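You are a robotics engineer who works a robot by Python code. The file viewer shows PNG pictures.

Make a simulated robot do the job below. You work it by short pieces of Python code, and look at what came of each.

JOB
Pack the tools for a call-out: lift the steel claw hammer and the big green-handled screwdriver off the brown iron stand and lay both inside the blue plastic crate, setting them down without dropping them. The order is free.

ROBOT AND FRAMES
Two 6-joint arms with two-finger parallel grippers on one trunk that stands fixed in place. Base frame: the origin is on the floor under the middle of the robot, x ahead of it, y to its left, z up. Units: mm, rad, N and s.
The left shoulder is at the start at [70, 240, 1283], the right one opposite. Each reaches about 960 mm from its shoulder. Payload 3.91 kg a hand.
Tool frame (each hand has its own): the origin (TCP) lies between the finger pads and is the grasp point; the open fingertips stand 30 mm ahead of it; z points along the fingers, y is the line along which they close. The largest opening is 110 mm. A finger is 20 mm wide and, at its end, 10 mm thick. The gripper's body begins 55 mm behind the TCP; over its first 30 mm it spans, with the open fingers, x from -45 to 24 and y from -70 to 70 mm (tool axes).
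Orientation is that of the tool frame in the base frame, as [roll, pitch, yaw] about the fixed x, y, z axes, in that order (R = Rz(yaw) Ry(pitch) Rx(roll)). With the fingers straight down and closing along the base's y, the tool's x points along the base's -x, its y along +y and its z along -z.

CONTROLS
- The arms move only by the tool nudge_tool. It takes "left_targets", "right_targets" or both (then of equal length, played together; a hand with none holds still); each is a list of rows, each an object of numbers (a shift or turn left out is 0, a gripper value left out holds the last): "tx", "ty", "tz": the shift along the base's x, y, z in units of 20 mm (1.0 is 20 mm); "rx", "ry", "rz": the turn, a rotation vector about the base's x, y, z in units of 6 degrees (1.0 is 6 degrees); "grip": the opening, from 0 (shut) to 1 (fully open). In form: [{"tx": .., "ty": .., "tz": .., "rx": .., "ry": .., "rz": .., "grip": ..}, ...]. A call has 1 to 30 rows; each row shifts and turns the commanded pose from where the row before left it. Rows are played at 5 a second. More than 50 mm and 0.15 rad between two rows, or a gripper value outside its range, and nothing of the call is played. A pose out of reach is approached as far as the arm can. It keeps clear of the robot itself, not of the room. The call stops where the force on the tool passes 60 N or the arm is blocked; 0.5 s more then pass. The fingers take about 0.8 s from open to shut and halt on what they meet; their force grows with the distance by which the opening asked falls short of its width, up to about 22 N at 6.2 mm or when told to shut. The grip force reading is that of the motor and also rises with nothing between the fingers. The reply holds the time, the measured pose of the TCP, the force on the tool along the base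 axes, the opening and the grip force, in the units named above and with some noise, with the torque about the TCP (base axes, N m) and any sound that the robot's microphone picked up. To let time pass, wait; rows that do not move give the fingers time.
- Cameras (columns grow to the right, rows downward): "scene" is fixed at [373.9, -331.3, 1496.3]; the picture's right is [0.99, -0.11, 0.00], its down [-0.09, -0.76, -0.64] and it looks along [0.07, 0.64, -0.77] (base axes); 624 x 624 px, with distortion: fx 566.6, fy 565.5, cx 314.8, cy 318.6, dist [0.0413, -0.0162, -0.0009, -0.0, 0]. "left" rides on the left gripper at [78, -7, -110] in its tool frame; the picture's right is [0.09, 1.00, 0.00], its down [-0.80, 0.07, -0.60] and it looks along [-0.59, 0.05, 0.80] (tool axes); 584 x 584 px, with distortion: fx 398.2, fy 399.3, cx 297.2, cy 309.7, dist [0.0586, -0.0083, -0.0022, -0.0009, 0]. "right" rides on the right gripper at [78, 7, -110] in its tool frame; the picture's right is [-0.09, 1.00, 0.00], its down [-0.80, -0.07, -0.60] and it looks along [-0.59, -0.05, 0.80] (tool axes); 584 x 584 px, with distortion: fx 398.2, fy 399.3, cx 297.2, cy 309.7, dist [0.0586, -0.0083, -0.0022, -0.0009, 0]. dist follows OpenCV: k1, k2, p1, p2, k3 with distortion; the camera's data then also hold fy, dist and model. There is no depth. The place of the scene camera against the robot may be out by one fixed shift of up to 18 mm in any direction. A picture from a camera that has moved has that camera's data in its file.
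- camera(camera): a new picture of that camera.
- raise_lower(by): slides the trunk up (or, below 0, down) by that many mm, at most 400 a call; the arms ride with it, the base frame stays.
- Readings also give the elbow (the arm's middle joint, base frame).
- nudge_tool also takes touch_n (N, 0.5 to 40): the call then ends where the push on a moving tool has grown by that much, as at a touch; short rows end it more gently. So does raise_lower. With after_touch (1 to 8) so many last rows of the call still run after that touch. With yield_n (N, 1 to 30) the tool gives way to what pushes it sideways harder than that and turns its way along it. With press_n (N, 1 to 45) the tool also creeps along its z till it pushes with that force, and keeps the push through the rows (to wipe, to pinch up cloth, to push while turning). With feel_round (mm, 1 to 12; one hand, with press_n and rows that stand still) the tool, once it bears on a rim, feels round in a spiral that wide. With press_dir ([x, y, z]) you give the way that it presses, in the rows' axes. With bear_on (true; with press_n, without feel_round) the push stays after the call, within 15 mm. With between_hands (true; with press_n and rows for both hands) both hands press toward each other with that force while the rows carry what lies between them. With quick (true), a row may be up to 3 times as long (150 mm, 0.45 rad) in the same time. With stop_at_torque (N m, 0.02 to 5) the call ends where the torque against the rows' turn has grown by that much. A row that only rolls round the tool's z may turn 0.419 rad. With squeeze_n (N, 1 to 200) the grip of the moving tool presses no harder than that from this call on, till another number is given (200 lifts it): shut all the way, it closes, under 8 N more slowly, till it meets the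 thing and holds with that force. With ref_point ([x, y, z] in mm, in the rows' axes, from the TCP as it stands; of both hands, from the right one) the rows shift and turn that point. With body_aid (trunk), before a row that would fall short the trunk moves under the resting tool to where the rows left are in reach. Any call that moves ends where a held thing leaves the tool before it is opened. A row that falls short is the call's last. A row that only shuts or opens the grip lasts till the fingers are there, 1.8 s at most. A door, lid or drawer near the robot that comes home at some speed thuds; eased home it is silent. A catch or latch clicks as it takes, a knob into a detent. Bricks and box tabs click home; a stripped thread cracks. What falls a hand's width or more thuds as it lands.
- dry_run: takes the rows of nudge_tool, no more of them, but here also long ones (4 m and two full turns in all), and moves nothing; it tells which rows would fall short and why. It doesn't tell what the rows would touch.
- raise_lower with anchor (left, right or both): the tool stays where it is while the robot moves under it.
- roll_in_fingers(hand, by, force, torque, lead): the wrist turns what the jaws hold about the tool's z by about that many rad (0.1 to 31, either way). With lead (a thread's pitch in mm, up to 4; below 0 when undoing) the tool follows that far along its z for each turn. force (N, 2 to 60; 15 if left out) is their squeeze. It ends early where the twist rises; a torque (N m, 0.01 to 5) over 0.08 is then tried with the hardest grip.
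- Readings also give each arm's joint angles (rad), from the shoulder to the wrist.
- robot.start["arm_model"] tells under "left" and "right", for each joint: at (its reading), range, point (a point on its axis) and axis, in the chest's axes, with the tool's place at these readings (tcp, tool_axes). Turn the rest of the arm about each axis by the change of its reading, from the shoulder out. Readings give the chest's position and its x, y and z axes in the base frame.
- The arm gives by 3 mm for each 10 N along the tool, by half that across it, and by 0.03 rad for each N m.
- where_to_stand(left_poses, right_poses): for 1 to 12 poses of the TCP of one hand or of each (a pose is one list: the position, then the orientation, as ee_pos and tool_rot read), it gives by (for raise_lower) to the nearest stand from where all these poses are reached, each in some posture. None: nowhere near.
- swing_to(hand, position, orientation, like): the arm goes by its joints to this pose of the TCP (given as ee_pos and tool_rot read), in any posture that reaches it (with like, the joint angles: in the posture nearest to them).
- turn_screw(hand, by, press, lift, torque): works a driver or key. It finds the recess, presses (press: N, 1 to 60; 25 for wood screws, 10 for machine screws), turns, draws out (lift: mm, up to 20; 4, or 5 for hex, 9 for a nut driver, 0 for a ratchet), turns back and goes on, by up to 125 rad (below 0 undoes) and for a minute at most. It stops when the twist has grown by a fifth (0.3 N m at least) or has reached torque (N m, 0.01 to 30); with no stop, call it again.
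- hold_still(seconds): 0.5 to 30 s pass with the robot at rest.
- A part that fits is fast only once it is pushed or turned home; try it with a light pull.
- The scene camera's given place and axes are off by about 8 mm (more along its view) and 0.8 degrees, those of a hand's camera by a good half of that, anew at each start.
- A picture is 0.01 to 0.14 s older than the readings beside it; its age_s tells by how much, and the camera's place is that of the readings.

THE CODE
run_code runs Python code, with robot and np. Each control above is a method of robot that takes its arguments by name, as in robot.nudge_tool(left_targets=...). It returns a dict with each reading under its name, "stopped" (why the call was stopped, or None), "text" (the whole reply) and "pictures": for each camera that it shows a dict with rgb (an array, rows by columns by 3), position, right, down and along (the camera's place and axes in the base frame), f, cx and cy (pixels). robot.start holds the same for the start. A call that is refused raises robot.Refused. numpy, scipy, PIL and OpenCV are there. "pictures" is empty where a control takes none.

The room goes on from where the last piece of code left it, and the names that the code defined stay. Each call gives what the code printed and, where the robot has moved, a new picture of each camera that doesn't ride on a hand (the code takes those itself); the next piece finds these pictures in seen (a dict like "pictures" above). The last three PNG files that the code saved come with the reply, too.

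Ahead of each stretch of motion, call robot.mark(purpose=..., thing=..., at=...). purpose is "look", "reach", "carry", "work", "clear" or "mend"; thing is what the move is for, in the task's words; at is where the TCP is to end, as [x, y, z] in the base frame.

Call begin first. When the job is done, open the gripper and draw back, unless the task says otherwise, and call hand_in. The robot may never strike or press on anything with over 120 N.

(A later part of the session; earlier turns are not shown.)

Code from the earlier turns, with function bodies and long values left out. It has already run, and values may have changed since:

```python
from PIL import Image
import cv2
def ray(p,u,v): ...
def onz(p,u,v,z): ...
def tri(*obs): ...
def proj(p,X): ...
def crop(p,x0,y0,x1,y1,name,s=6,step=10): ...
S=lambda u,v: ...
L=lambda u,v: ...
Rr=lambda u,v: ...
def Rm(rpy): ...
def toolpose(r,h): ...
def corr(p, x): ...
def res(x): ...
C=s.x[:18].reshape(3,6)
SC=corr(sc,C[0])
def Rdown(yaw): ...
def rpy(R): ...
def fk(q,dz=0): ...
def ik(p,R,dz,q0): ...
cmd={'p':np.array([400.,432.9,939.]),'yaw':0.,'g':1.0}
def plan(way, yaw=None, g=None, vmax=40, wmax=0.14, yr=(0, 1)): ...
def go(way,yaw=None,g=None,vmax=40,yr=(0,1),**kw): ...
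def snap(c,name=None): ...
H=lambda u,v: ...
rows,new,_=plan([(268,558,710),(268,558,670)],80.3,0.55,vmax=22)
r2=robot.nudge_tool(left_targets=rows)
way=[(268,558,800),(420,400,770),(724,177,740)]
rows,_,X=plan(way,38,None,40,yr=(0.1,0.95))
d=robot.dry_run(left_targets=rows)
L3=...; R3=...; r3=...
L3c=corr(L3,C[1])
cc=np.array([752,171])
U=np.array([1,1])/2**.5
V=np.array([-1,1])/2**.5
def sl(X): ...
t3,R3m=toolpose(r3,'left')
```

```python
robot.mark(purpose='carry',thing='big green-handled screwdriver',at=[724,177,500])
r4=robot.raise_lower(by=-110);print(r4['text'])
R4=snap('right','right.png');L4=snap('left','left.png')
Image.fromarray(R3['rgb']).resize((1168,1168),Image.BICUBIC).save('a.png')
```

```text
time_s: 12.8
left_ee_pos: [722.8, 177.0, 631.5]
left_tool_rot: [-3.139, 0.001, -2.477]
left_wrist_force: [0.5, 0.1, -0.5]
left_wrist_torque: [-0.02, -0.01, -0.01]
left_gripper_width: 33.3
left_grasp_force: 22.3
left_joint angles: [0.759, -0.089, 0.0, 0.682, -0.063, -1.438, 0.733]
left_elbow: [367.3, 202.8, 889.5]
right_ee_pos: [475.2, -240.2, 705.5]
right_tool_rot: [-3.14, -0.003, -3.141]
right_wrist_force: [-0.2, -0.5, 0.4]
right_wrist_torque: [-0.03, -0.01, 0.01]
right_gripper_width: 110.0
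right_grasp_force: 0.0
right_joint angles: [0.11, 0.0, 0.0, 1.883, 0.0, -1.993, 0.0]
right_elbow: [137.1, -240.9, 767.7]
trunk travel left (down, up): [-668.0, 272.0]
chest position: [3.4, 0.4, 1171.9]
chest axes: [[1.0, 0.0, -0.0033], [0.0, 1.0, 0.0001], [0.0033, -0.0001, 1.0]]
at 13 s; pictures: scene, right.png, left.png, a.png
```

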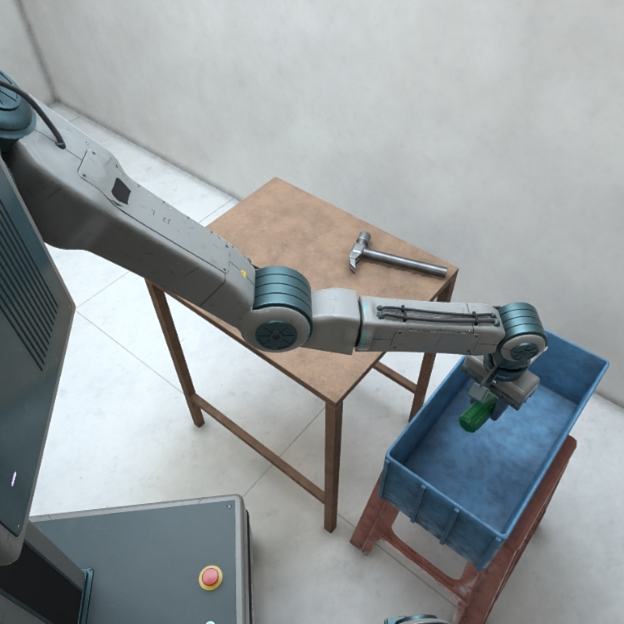

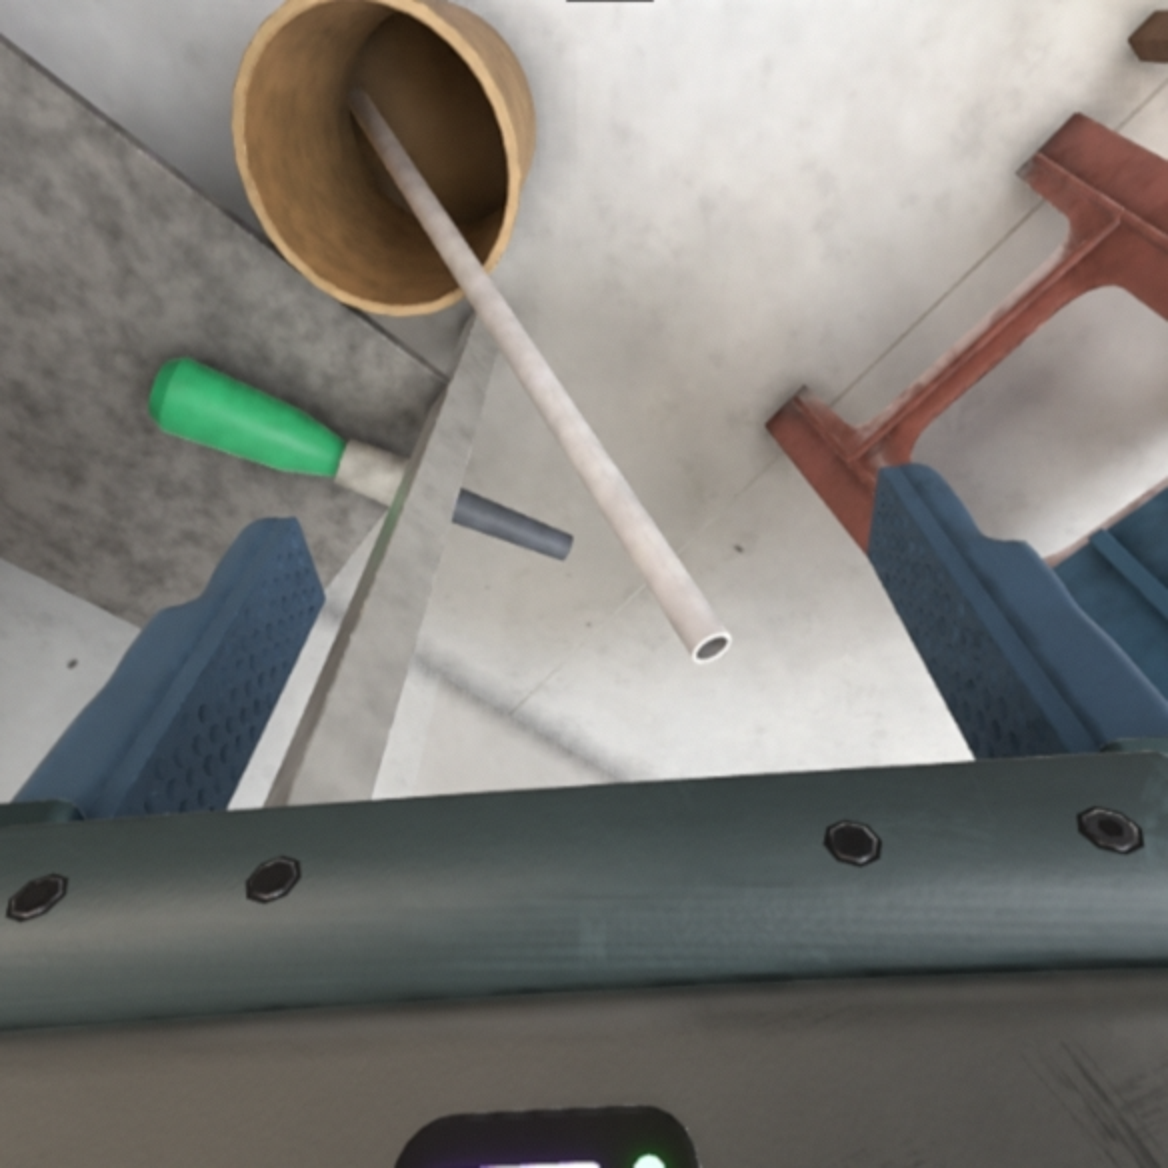

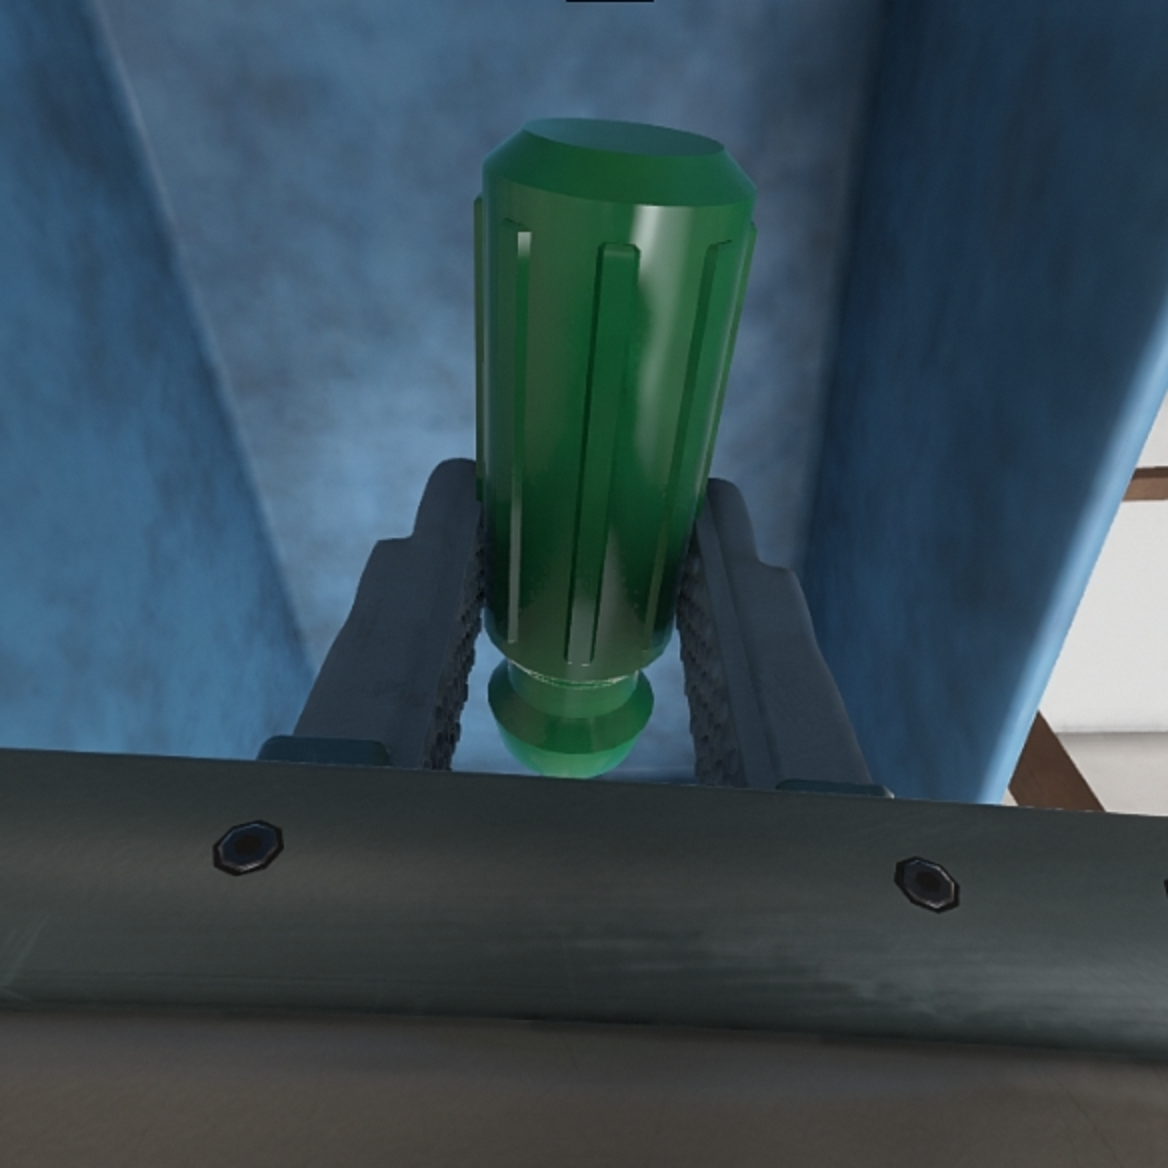

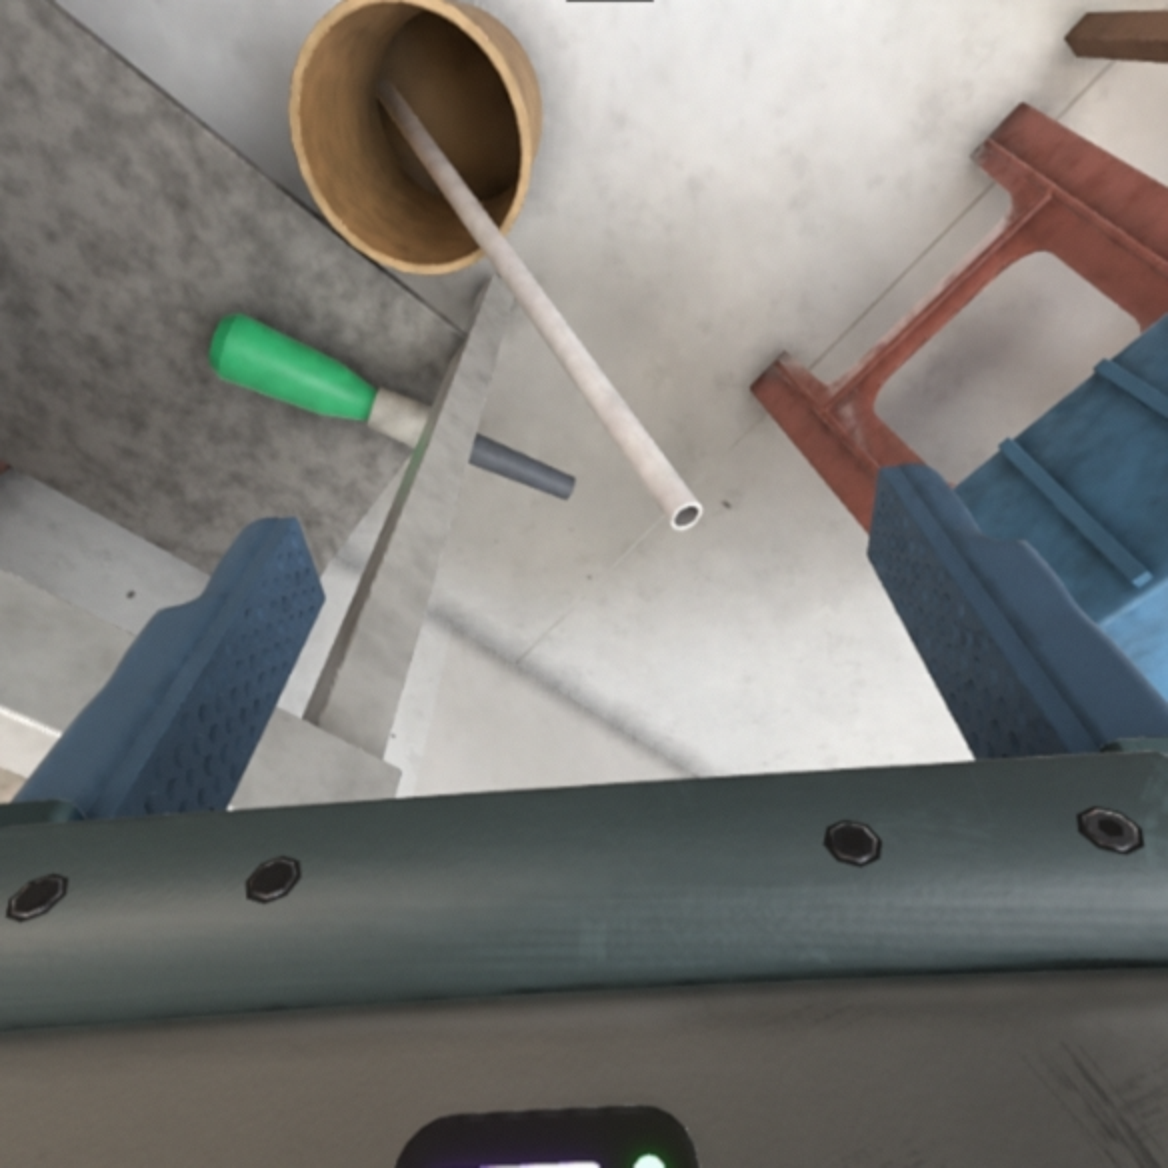

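```python
R3c=corr(R3,C[2]);R4c=corr(R4,C[2]);L4c=corr(L4,C[1])
print('pipe top',tri((R3c,*H(686,516)),(R4c,*H(711,647))))
print('shelf corner',tri((R3c,*H(465,334)),(R4c,*H(446,380))))
for z in (700,740,780,820): print(z,'bench edge',onz(R3c,*H(2,708),z),onz(R3c,*H(232,808),z),'apron',onz(R3c,*H(401,770),z))
for z in (455,462,470):
    print(z,'floorL',[sl(onz(L4c,*H(*uv),z))[:2] for uv in [(97,2),(310,660)]],'floorR',[sl(onz(L4c,*H(*uv),z))[:2] for uv in [(877,2),(806,560)]])
print('far floor edge',sl(onz(L4c,*H(650,778),463)))
```

```text
pipe top (array([ 602.7, -203. ,  554.9]), [0.1, 0.1])
shelf corner (array([ 596.9, -361.5,  220.4]), [0.2, 0.2])
700 bench edge [ 578.515 -465.728  700.   ] [ 640.276 -404.304  700.   ] apron [ 625.409 -330.831  700.   ]
740 bench edge [ 545.763 -423.675  740.   ] [ 596.406 -373.307  740.   ] apron [ 584.215 -313.061  740.   ]
780 bench edge [ 513.011 -381.621  780.   ] [ 552.536 -342.311  780.   ] apron [ 543.022 -295.291  780.   ]
820 bench edge [ 480.259 -339.567  820.   ] [ 508.666 -311.315  820.   ] apron [ 501.828 -277.521  820.   ]
455 floorL [array([ -93.8, -103.7]), array([ 132.6, -105.7])] floorR [array([-88.3, 104.8]), array([ 87.4, 109.2])]
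462 floorL [array([ -93.7, -100.4]), array([ 127. , -102.3])] floorR [array([-88.4, 102.9]), array([ 82.9, 107.1])]
470 floorL [array([-93.6, -96.5]), array([120.5, -98.4])] floorR [array([-88.5, 100.7]), array([ 77.7, 104.8])]
far floor edge [206.2  46.  463. ]
at 13 s; pictures: none, as the robot has not moved
```

```python
robot.mark(purpose='carry',thing='big green-handled screwdriver',at=[724,177,497])
r5=robot.raise_lower(by=-120);print(r5['text'])
if not r5['stopped']:
    r6=robot.nudge_tool(left_targets=[dict(tz=-0.15)]*2+[dict(tz=-0.1)]*10,touch_n=3);print(r6['text'])
L6=snap('left','left.png')
```

```text
time_s: 14.9
left_ee_pos: [722.1, 177.2, 512.2]
left_tool_rot: [-3.141, 0.001, -2.477]
left_wrist_force: [-0.3, -0.1, -1.4]
left_wrist_torque: [0.0, -0.02, -0.02]
left_gripper_width: 33.3
left_grasp_force: 21.9
left_joint angles: [0.761, -0.089, 0.0, 0.681, -0.063, -1.44, 0.733]
left_elbow: [367.6, 201.2, 774.8]
right_ee_pos: [474.8, -240.7, 585.4]
right_tool_rot: [-3.14, -0.003, -3.141]
right_wrist_force: [-1.2, 0.4, -1.2]
right_wrist_torque: [0.02, 0.02, 0.03]
right_gripper_width: 110.0
right_grasp_force: 0.2
right_joint angles: [0.113, 0.0, 0.0, 1.881, 0.0, -1.991, 0.0]
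right_elbow: [137.3, -241.9, 648.2]
trunk travel left (down, up): [-548.0, 392.0]
chest position: [4.6, -1.3, 1052.5]
chest axes: [[1.0, 0.0, -0.0031], [0.0, 1.0, 0.0001], [0.0031, -0.0001, 1.0]]
time_s: 17.3
left_ee_pos: [722.5, 177.6, 497.4]
left_tool_rot: [-3.139, 0.001, -2.477]
left_wrist_force: [-0.1, 0.5, -0.8]
left_wrist_torque: [-0.02, 0.03, -0.05]
left_gripper_width: 33.3
left_grasp_force: 22.1
left_joint angles: [0.775, -0.086, 0.0, 0.609, -0.059, -1.382, 0.735]
left_elbow: [370.8, 205.4, 772.9]
right_ee_pos: [474.1, -241.0, 584.8]
right_tool_rot: [-3.139, -0.003, -3.141]
right_wrist_force: [0.2, 0.7, -0.4]
right_wrist_torque: [0.02, 0.01, 0.01]
right_gripper_width: 110.0
right_grasp_force: 0.1
right_joint angles: [0.112, 0.0, 0.0, 1.88, -0.002, -1.99, 0.0]
right_elbow: [135.6, -239.1, 648.6]
left joints allow a turn about the tool's z of: [3.665, -2.269]
trunk travel left (down, up): [-548.0, 392.0]
chest position: [4.6, -1.3, 1052.5]
chest axes: [[1.0, 0.0, -0.0031], [0.0, 1.0, 0.0001], [0.0031, -0.0001, 1.0]]
stopped in row 10 (left hand): the force on the tool changed by as much as was asked; the commanded pose now lies on the row's line, as far along as the tool got
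at 17 s; pictures: scene, left.png
```

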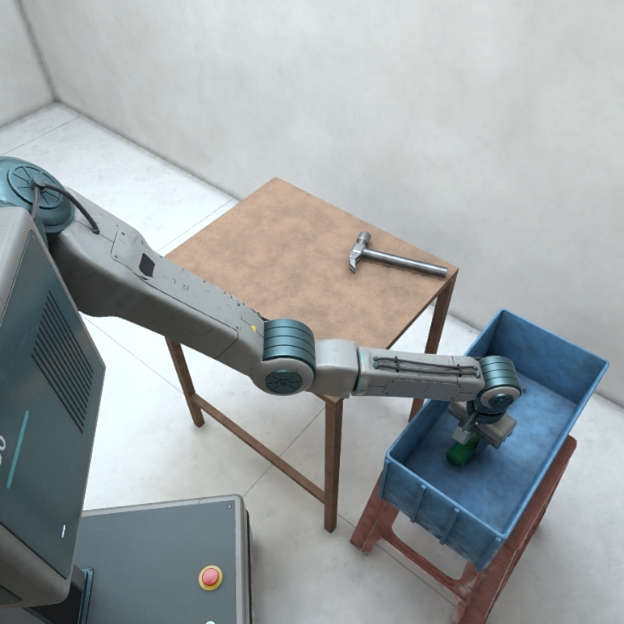

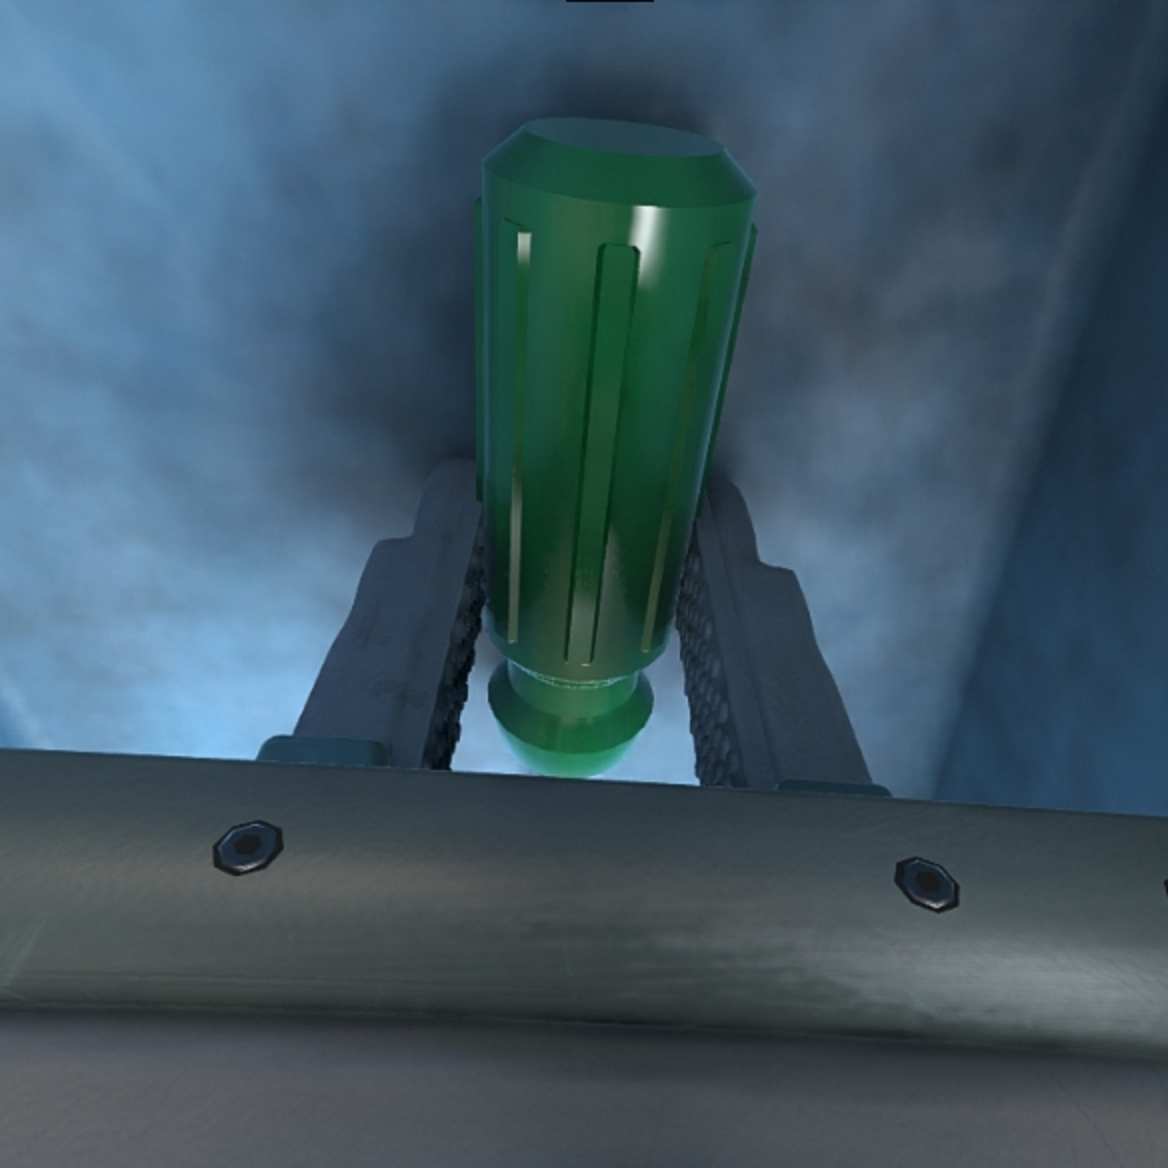

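```python
cmd['p']=np.array([723.5,177.5,497.]);cmd['g']=0.46
save=dict(cmd)
up,new,_=plan([(723.5,177.5,660)],vmax=40)
cmd.update(new)
way=[(723.5,177.5,730),(660,380,725),(588,540,722)]
rows,new2,X=plan(way,-25.7,0.46,42,yr=(0.08,0.95))
cmd.update(save)
d=robot.dry_run(left_targets=up+rows);print(len(up),len(rows),d['text'])
q=np.array(r6['left_joint angles'])
for i,x in enumerate(X):
    q,e=ik(x,Rdown(38-63.7*i/(len(X)-1)),-230,q);print(x.round(),q.round(2),round(e,1),fk(q,-230)[2][3].round())
if 'every row' in d['text']:
    robot.mark(purpose='clear',thing='big green-handled screwdriver',at=[723.5,177.5,660])
    r7=robot.nudge_tool(left_targets=[dict(grip=0.46)]+up);cmd.update(new);print(r7['text'])
    L7=snap('left','left.png')
```

```text
6 12 left hand would fall short: row 10, 11, 12, 13, 14, 16 (row 10: joint 5 at its end (1 is at the shoulder); short by 21.0 mm and 0.07 rad; another posture of the arm reaches the last pose; with body_aid the robot looks for a place from which the rows are in reach)
[724. 178. 660.] [ 0.78 -0.11  0.    1.05 -0.08 -1.83  0.72] 0.0 [371. 198. 777.]
[722. 181. 675.] [ 0.78 -0.1   0.    1.08 -0.07 -1.87  0.62] 0.0 [373. 200. 778.]
[715. 203. 696.] [ 0.78 -0.07  0.    1.16 -0.05 -1.94  0.51] 0.0 [372. 214. 776.]
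[703. 239. 709.] [ 0.76 -0.01  0.    1.23 -0.   -1.99  0.39] 0.1 [367. 240. 769.]
[691. 275. 716.] [ 0.73  0.06  0.    1.28  0.06 -2.01  0.27] 7.1 [360. 268. 763.]
[678. 313. 720.] [ 0.71  0.14  0.    1.32  0.12 -2.01  0.16] 14.1 [350. 299. 758.]
[664. 350. 722.] [ 0.68  0.22  0.    1.36  0.2  -2.01  0.06] 17.8 [337. 332. 755.]
[651. 387. 723.] [ 0.65  0.31  0.    1.39  0.28 -2.01 -0.04] 18.4 [323. 366. 754.]
[637. 423. 723.] [ 0.62  0.39  0.    1.41  0.37 -2.01 -0.14] 15.9 [307. 399. 757.]
[622. 460. 723.] [ 0.59  0.48  0.    1.42  0.45 -2.01 -0.24] 10.7 [291. 430. 763.]
[607. 497. 723.] [ 0.57  0.56  0.    1.42  0.52 -2.01 -0.35] 3.3 [275. 459. 772.]
[594. 526. 722.] [ 0.55  0.62  0.    1.41  0.58 -1.99 -0.46] 0.0 [262. 481. 780.]
[588. 540. 722.] [ 0.54  0.66  0.    1.41  0.61 -1.98 -0.56] 0.0 [254. 492. 785.]
at 17 s; pictures: scene
```

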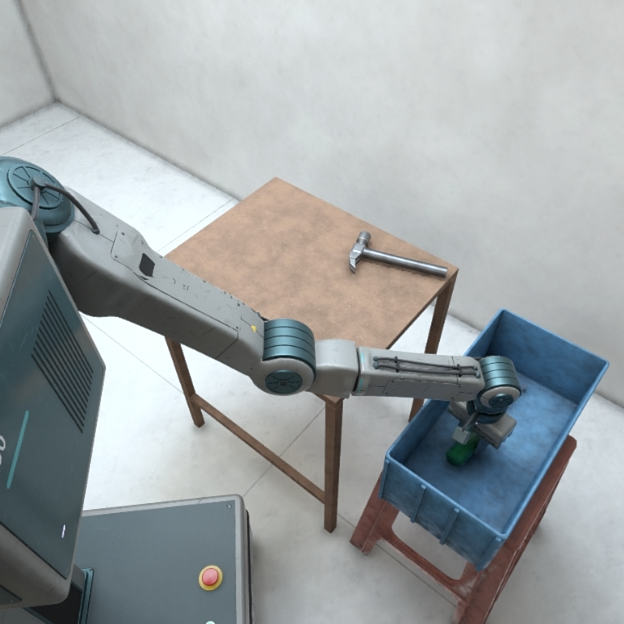

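```python
cmd.update(new)
way=[(723.5,177.5,722),(735,385,718),(588,540,718)]
rows,new2,X=plan(way,-25.7,0.46,42,yr=(0.08,0.95))
cmd.update(save)
d=robot.dry_run(left_targets=up+rows);print(len(up),len(rows),d['text'])
q=np.array(r6['left_joint angles'])
for i,x in enumerate(X):
    q,e=ik(x,Rdown(38-63.7*i/(len(X)-1)),-230,q);print(x.round(),q.round(2),round(e,1),fk(q,-230)[2][3].round())
if 'every row' in d['text']:
    robot.mark(purpose='clear',thing='big green-handled screwdriver',at=[723.5,177.5,660])
    r7=robot.nudge_tool(left_targets=[dict(grip=0.46)]+up);cmd.update(new);print(r7['text'])
    L7=snap('left','a.png')
    if not r7['stopped']:
        robot.mark(purpose='reach',thing='steel claw hammer',at=[588,540,668])
        r8=go(way,-25.7,0.46,42,yr=(0.08,0.95))
        L8=snap('left','left.png');S8=snap('scene','scene.png')
```

```text
6 12 every row is in reach
[724. 178. 660.] [ 0.78 -0.11  0.    1.05 -0.08 -1.83  0.72] 0.0 [371. 198. 777.]
[724. 182. 675.] [ 0.79 -0.1   0.    1.07 -0.07 -1.87  0.62] 0.0 [374. 201. 779.]
[723. 208. 693.] [ 0.8  -0.06  0.    1.11 -0.04 -1.91  0.51] 0.0 [377. 218. 782.]
[720. 246. 705.] [ 0.8   0.01  0.    1.15  0.01 -1.95  0.38] 0.0 [378. 245. 781.]
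[714. 285. 711.] [ 0.79  0.08  0.    1.18  0.06 -1.97  0.26] 0.0 [375. 273. 779.]
[705. 324. 714.] [ 0.77  0.15  0.    1.21  0.12 -1.99  0.14] 0.0 [368. 303. 777.]
[694. 362. 716.] [ 0.75  0.22  0.    1.23  0.18 -2.    0.03] 0.0 [359. 332. 776.]
[679. 400. 717.] [ 0.73  0.3   0.    1.26  0.25 -2.   -0.08] 0.2 [346. 362. 774.]
[662. 436. 718.] [ 0.7   0.38  0.    1.29  0.32 -2.   -0.19] 0.3 [330. 393. 774.]
[642. 471. 718.] [ 0.66  0.46  0.    1.32  0.4  -2.   -0.29] 0.1 [311. 423. 774.]
[619. 503. 718.] [ 0.61  0.54  0.    1.36  0.49 -1.99 -0.38] 0.0 [287. 454. 777.]
[599. 528. 718.] [ 0.56  0.62  0.    1.39  0.56 -1.98 -0.47] 0.0 [265. 479. 781.]
[588. 540. 718.] [ 0.53  0.65  0.    1.4   0.61 -1.97 -0.56] 0.0 [253. 491. 783.]
time_s: 19.6
left_ee_pos: [719.2, 177.2, 658.3]
left_tool_rot: [-3.139, 0.001, -2.477]
left_wrist_force: [0.7, -0.3, 0.0]
left_wrist_torque: [-0.02, 0.02, 0.0]
left_gripper_width: 50.3
left_grasp_force: 0.0
left_joint angles: [0.764, -0.105, 0.0, 1.08, -0.075, -1.841, 0.714]
left_elbow: [368.8, 198.9, 772.0]
right_ee_pos: [474.1, -241.1, 584.8]
right_tool_rot: [-3.139, -0.003, -3.141]
right_wrist_force: [-0.9, 0.5, 0.5]
right_wrist_torque: [0.0, -0.04, 0.03]
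right_gripper_width: 110.0
right_grasp_force: 0.1
right_joint angles: [0.112, 0.0, 0.0, 1.88, -0.002, -1.99, 0.0]
right_elbow: [136.7, -237.9, 649.6]
left joints allow a turn about the tool's z of: [3.665, -2.269]
trunk travel left (down, up): [-548.0, 392.0]
chest position: [4.5, -1.4, 1052.6]
chest axes: [[1.0, 0.0, -0.003], [0.0, 1.0, 0.0002], [0.003, -0.0002, 1.0]]
time_s: 23.1
left_ee_pos: [587.4, 540.0, 717.8]
left_tool_rot: [-3.137, -0.002, 2.692]
left_wrist_force: [-0.5, 0.3, 0.3]
left_wrist_torque: [0.02, 0.01, 0.01]
left_gripper_width: 50.3
left_grasp_force: 0.0
left_joint angles: [0.531, 0.661, 0.0, 1.412, 0.616, -1.974, -0.555]
left_elbow: [253.0, 493.0, 783.2]
right_ee_pos: [475.0, -239.8, 584.3]
right_tool_rot: [-3.139, -0.003, -3.141]
right_wrist_force: [-0.1, -0.5, -0.1]
right_wrist_torque: [0.03, 0.02, -0.04]
right_gripper_width: 110.0
right_grasp_force: 0.2
right_joint angles: [0.112, 0.0, 0.0, 1.878, 0.0, -1.99, 0.0]
right_elbow: [136.7, -237.9, 649.6]
left joints allow a turn about the tool's z of: [2.443, -3.491]
trunk travel left (down, up): [-548.0, 392.0]
chest position: [1.5, 0.8, 1052.5]
chest axes: [[1.0, 0.0001, -0.0026], [-0.0001, 1.0, -0.0011], [0.0026, 0.0011, 1.0]]
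at 23 s; pictures: scene, a.png, left.png, scene.png
```

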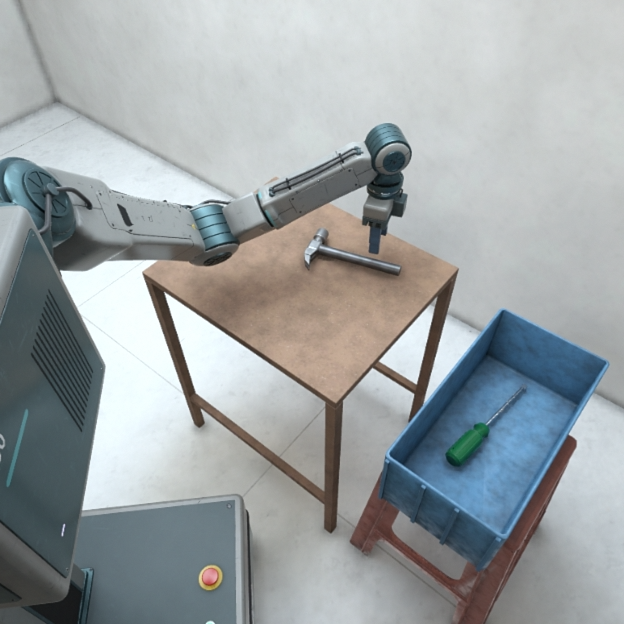

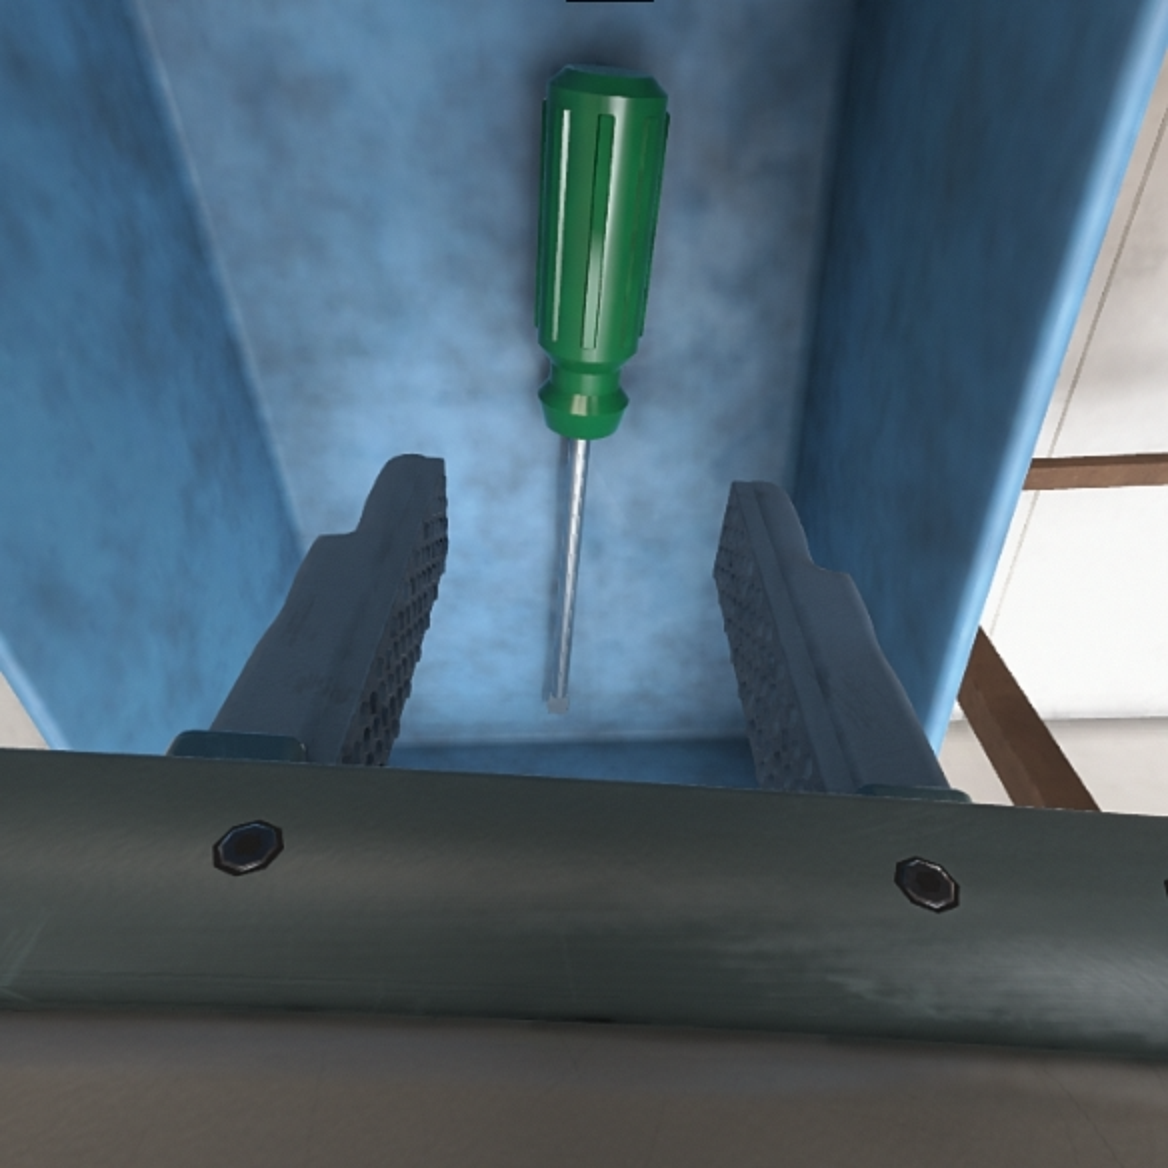

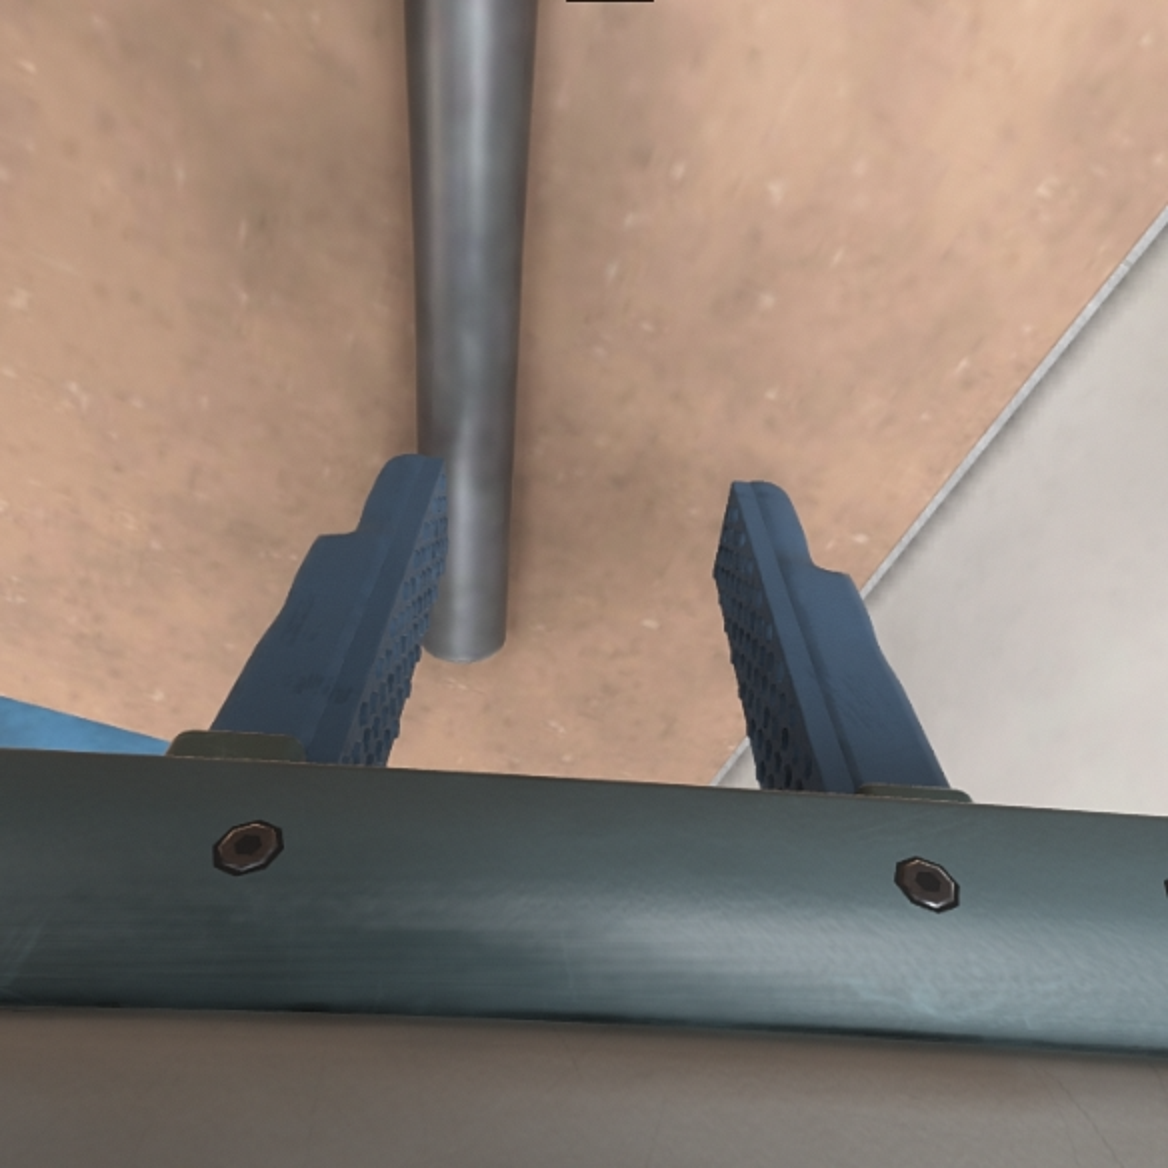

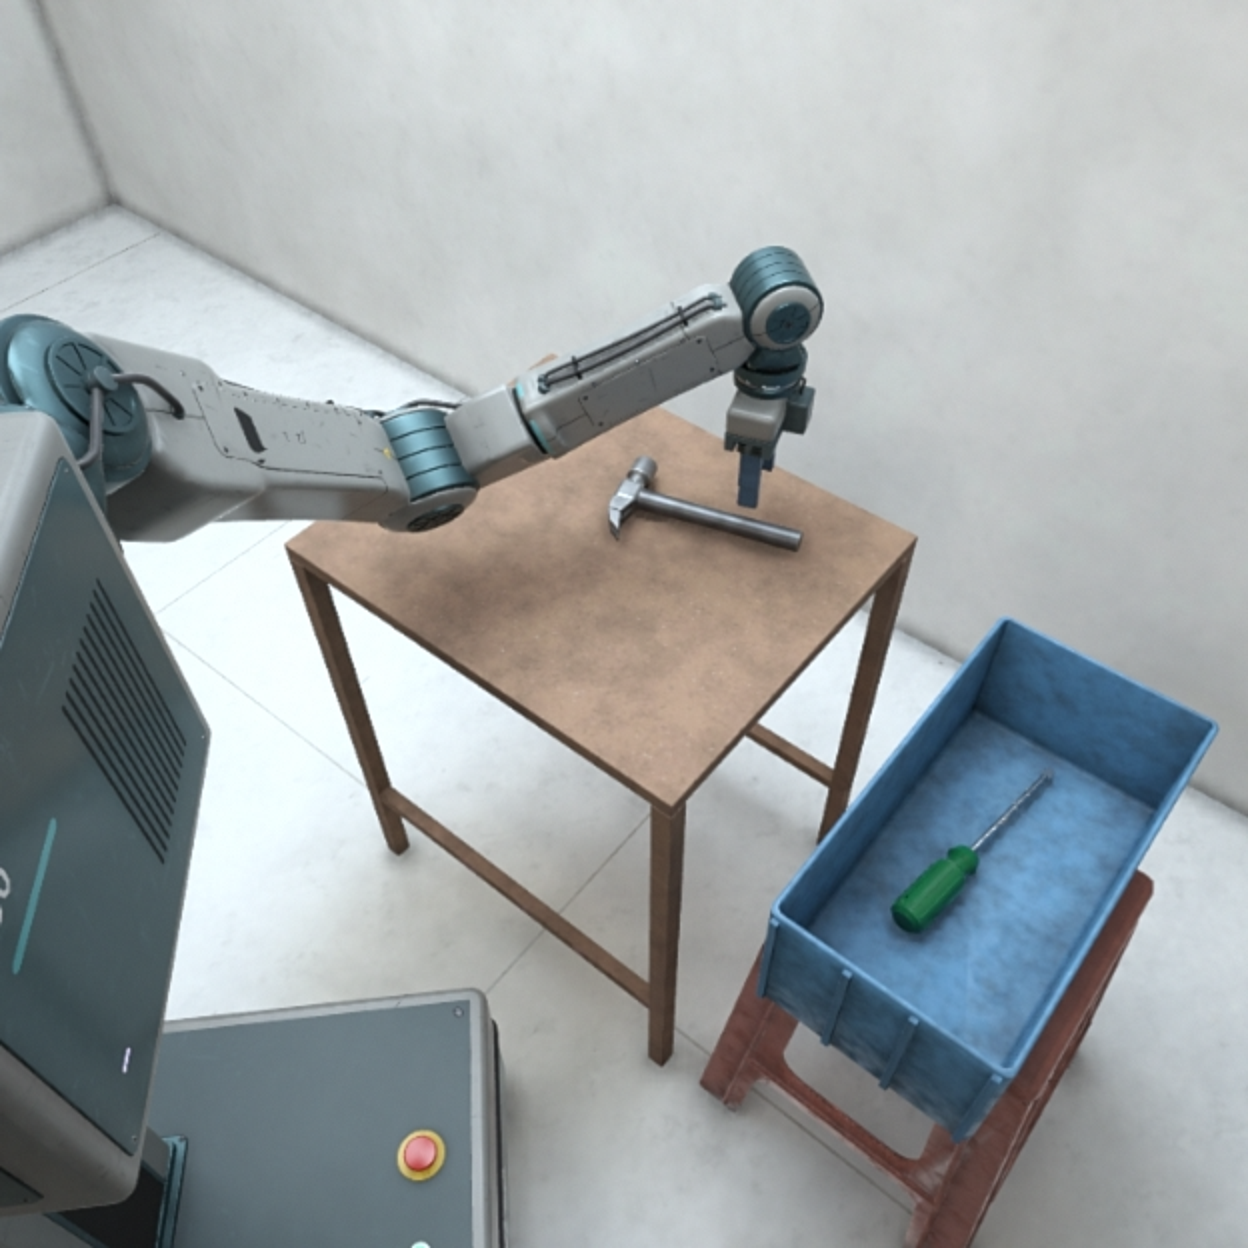

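```python
import time
time.sleep(1.0)
S9=snap('scene');L9=snap('left')
crop(S9,290,210,425,290,'a.png',9);crop(S8,290,210,425,290,'b.png',9)
g=lambda p:cv2.cvtColor(p['rgb'],cv2.COLOR_RGB2GRAY).astype(np.float32)
print('shift scene',cv2.phaseCorrelate(g(S8)[222:280,298:345],g(S9)[222:280,298:345]),'left',cv2.phaseCorrelate(g(L8)[290:350,215:275],g(L9)[290:350,215:275]))
L9c=corr(L9,C[1])
a=onz(L9c,*H(471.5,2),647.5);b=onz(L9c,*H(464,636),646.5)
print(a,b,np.degrees(np.arctan2(*(b-a)[[1,0]])),'w',np.linalg.norm(onz(L9c,*H(405,2),647.5)-onz(L9c,*H(538,2),647.5)))
print('end tri',tri((L9c,*H(464,636)),(SC,*H(800,541))))
print('scene head',onz(SC,*H(631,488),660.7),'end',onz(SC,*H(800,541),647))
L7c=corr(L7,C[1])
print('sd',sl(onz(L7c,*H(609,72),479)),sl(onz(L7c,*H(583,397),479)),sl(onz(L7c,*H(557,712),475)),'scene',sl(onz(SC,*H(907,918),479)),sl(onz(SC,*H(1049,774),475)))
```

```text
shift scene ((-0.0006403112280537471, -0.011530588252135487), 0.9964031391673618) left ((0.0299707546707495, -0.005849739587244329), 0.9782670529683432)
[512.166 546.764 647.5  ] [630.855 485.746 646.5  ] -27.20770688562287 w 21.961942162091095
end tri (array([627.5, 488.1, 651.6]), [0.1, 0.1])
scene head [460.923 576.941 660.7  ] end [628.853 492.483 647.   ]
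sd [-76.3  32.5 479. ] [ 17.   20.8 479. ] [174.5   1.2 475. ] scene [-69.3  30.6 479. ] [169.9  -0.7 475. ]
at 23 s; pictures: a.png, b.png
```

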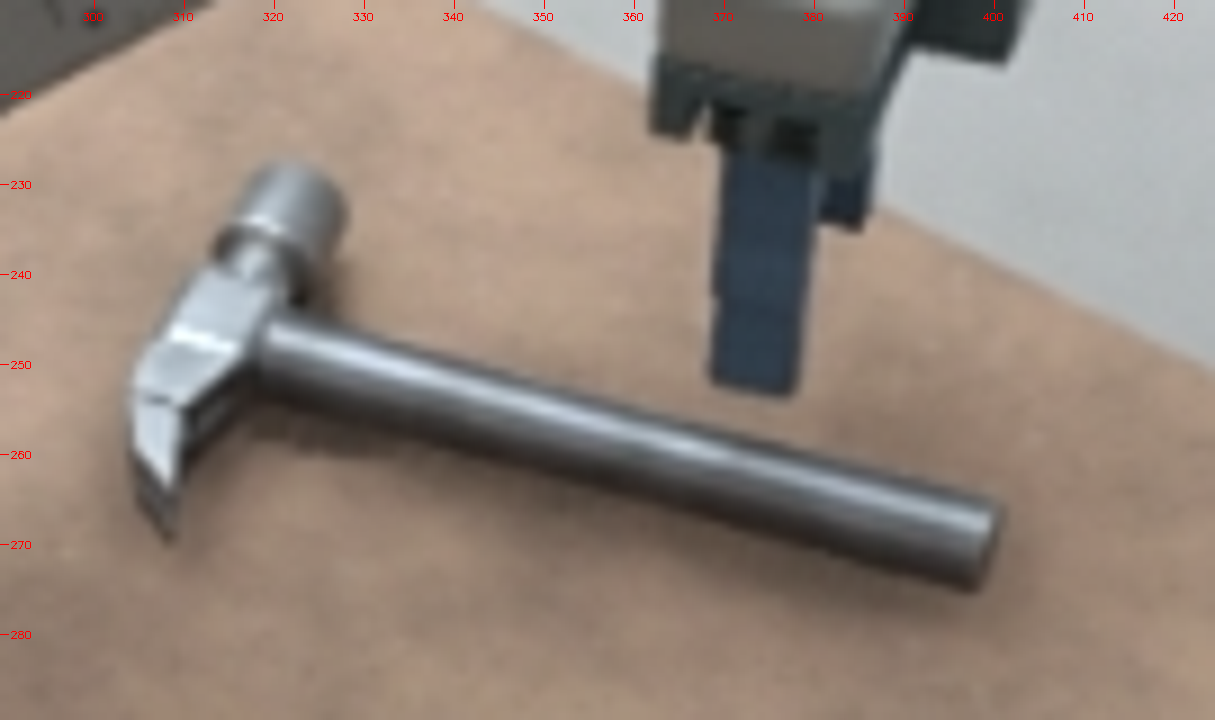

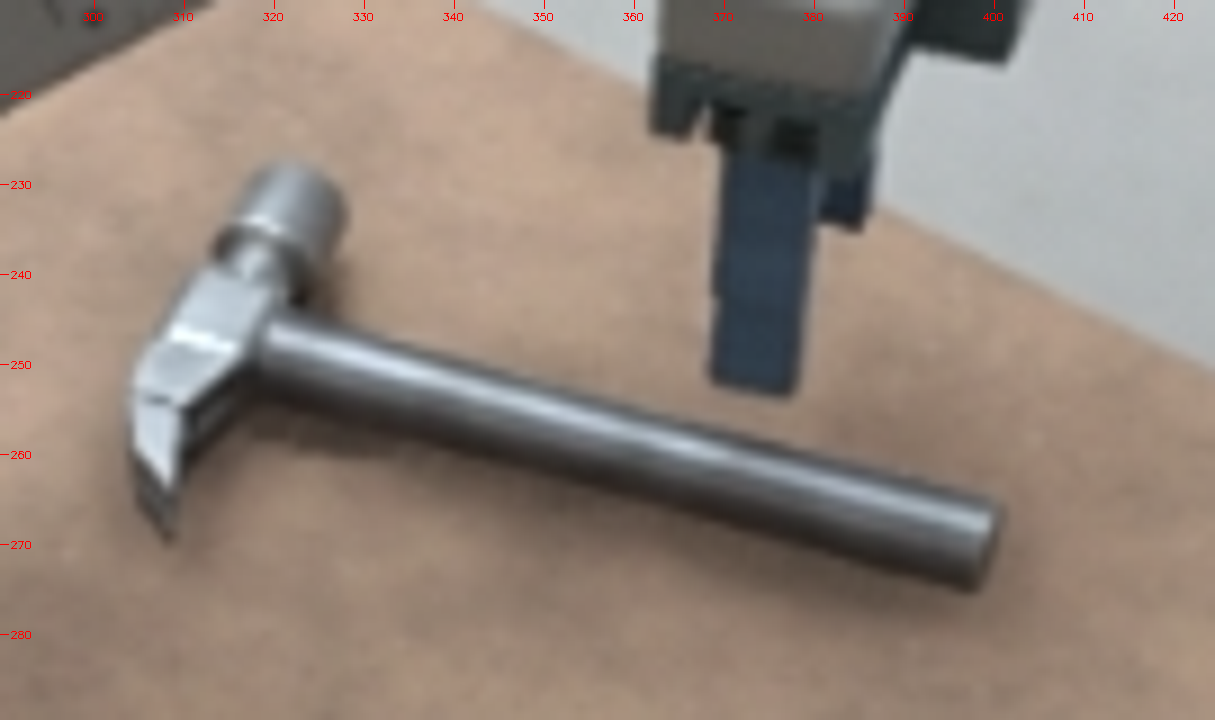

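```python
way=[(505,553,718),(498,554,702)]
rows,_,X=plan(way,-27.2,None,30)
d=robot.dry_run(left_targets=rows+[dict(tz=-1.7)]);print(d['text'])
q,e=ik(np.array([498,554,668]),Rdown(-27),-230,np.array(r8['left_joint angles']));print(q,e,fk(q,-230)[2][3])
if 'every row' in d['text']:
    robot.mark(purpose='reach',thing='steel claw hammer',at=[498,554,668])
    r10=go(way,-27.2,None,30)
    L10=snap('left','left.png')
```

```text
every row is in reach
[ 0.198  0.847  0.     1.607  0.854 -1.794 -0.443] 3.540595563603624e-05 [143.694 548.955 790.981]
time_s: 24.6
left_ee_pos: [497.9, 551.3, 702.1]
left_tool_rot: [-3.141, 0.001, 2.668]
left_wrist_force: [-0.4, 0.5, 0.6]
left_wrist_torque: [0.0, 0.01, -0.02]
left_gripper_width: 50.3
left_grasp_force: 0.0
left_joint angles: [0.22, 0.895, 0.0, 1.66, 0.913, -1.843, -0.4]
left_elbow: [142.7, 560.9, 807.7]
right_ee_pos: [475.1, -240.0, 584.2]
right_tool_rot: [-3.139, -0.003, -3.141]
right_wrist_force: [0.2, -0.9, 0.4]
right_wrist_torque: [-0.02, 0.0, 0.0]
right_gripper_width: 110.0
right_grasp_force: 0.2
right_joint angles: [0.113, 0.0, 0.0, 1.876, 0.0, -1.99, 0.0]
right_elbow: [136.7, -237.9, 649.6]
left joints allow a turn about the tool's z of: [2.443, -3.316]
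trunk travel left (down, up): [-548.0, 392.0]
chest position: [1.2, 1.0, 1052.5]
chest axes: [[1.0, 0.0, -0.0023], [0.0, 1.0, -0.0013], [0.0023, 0.0013, 1.0]]
at 25 s; pictures: scene, left.png
```

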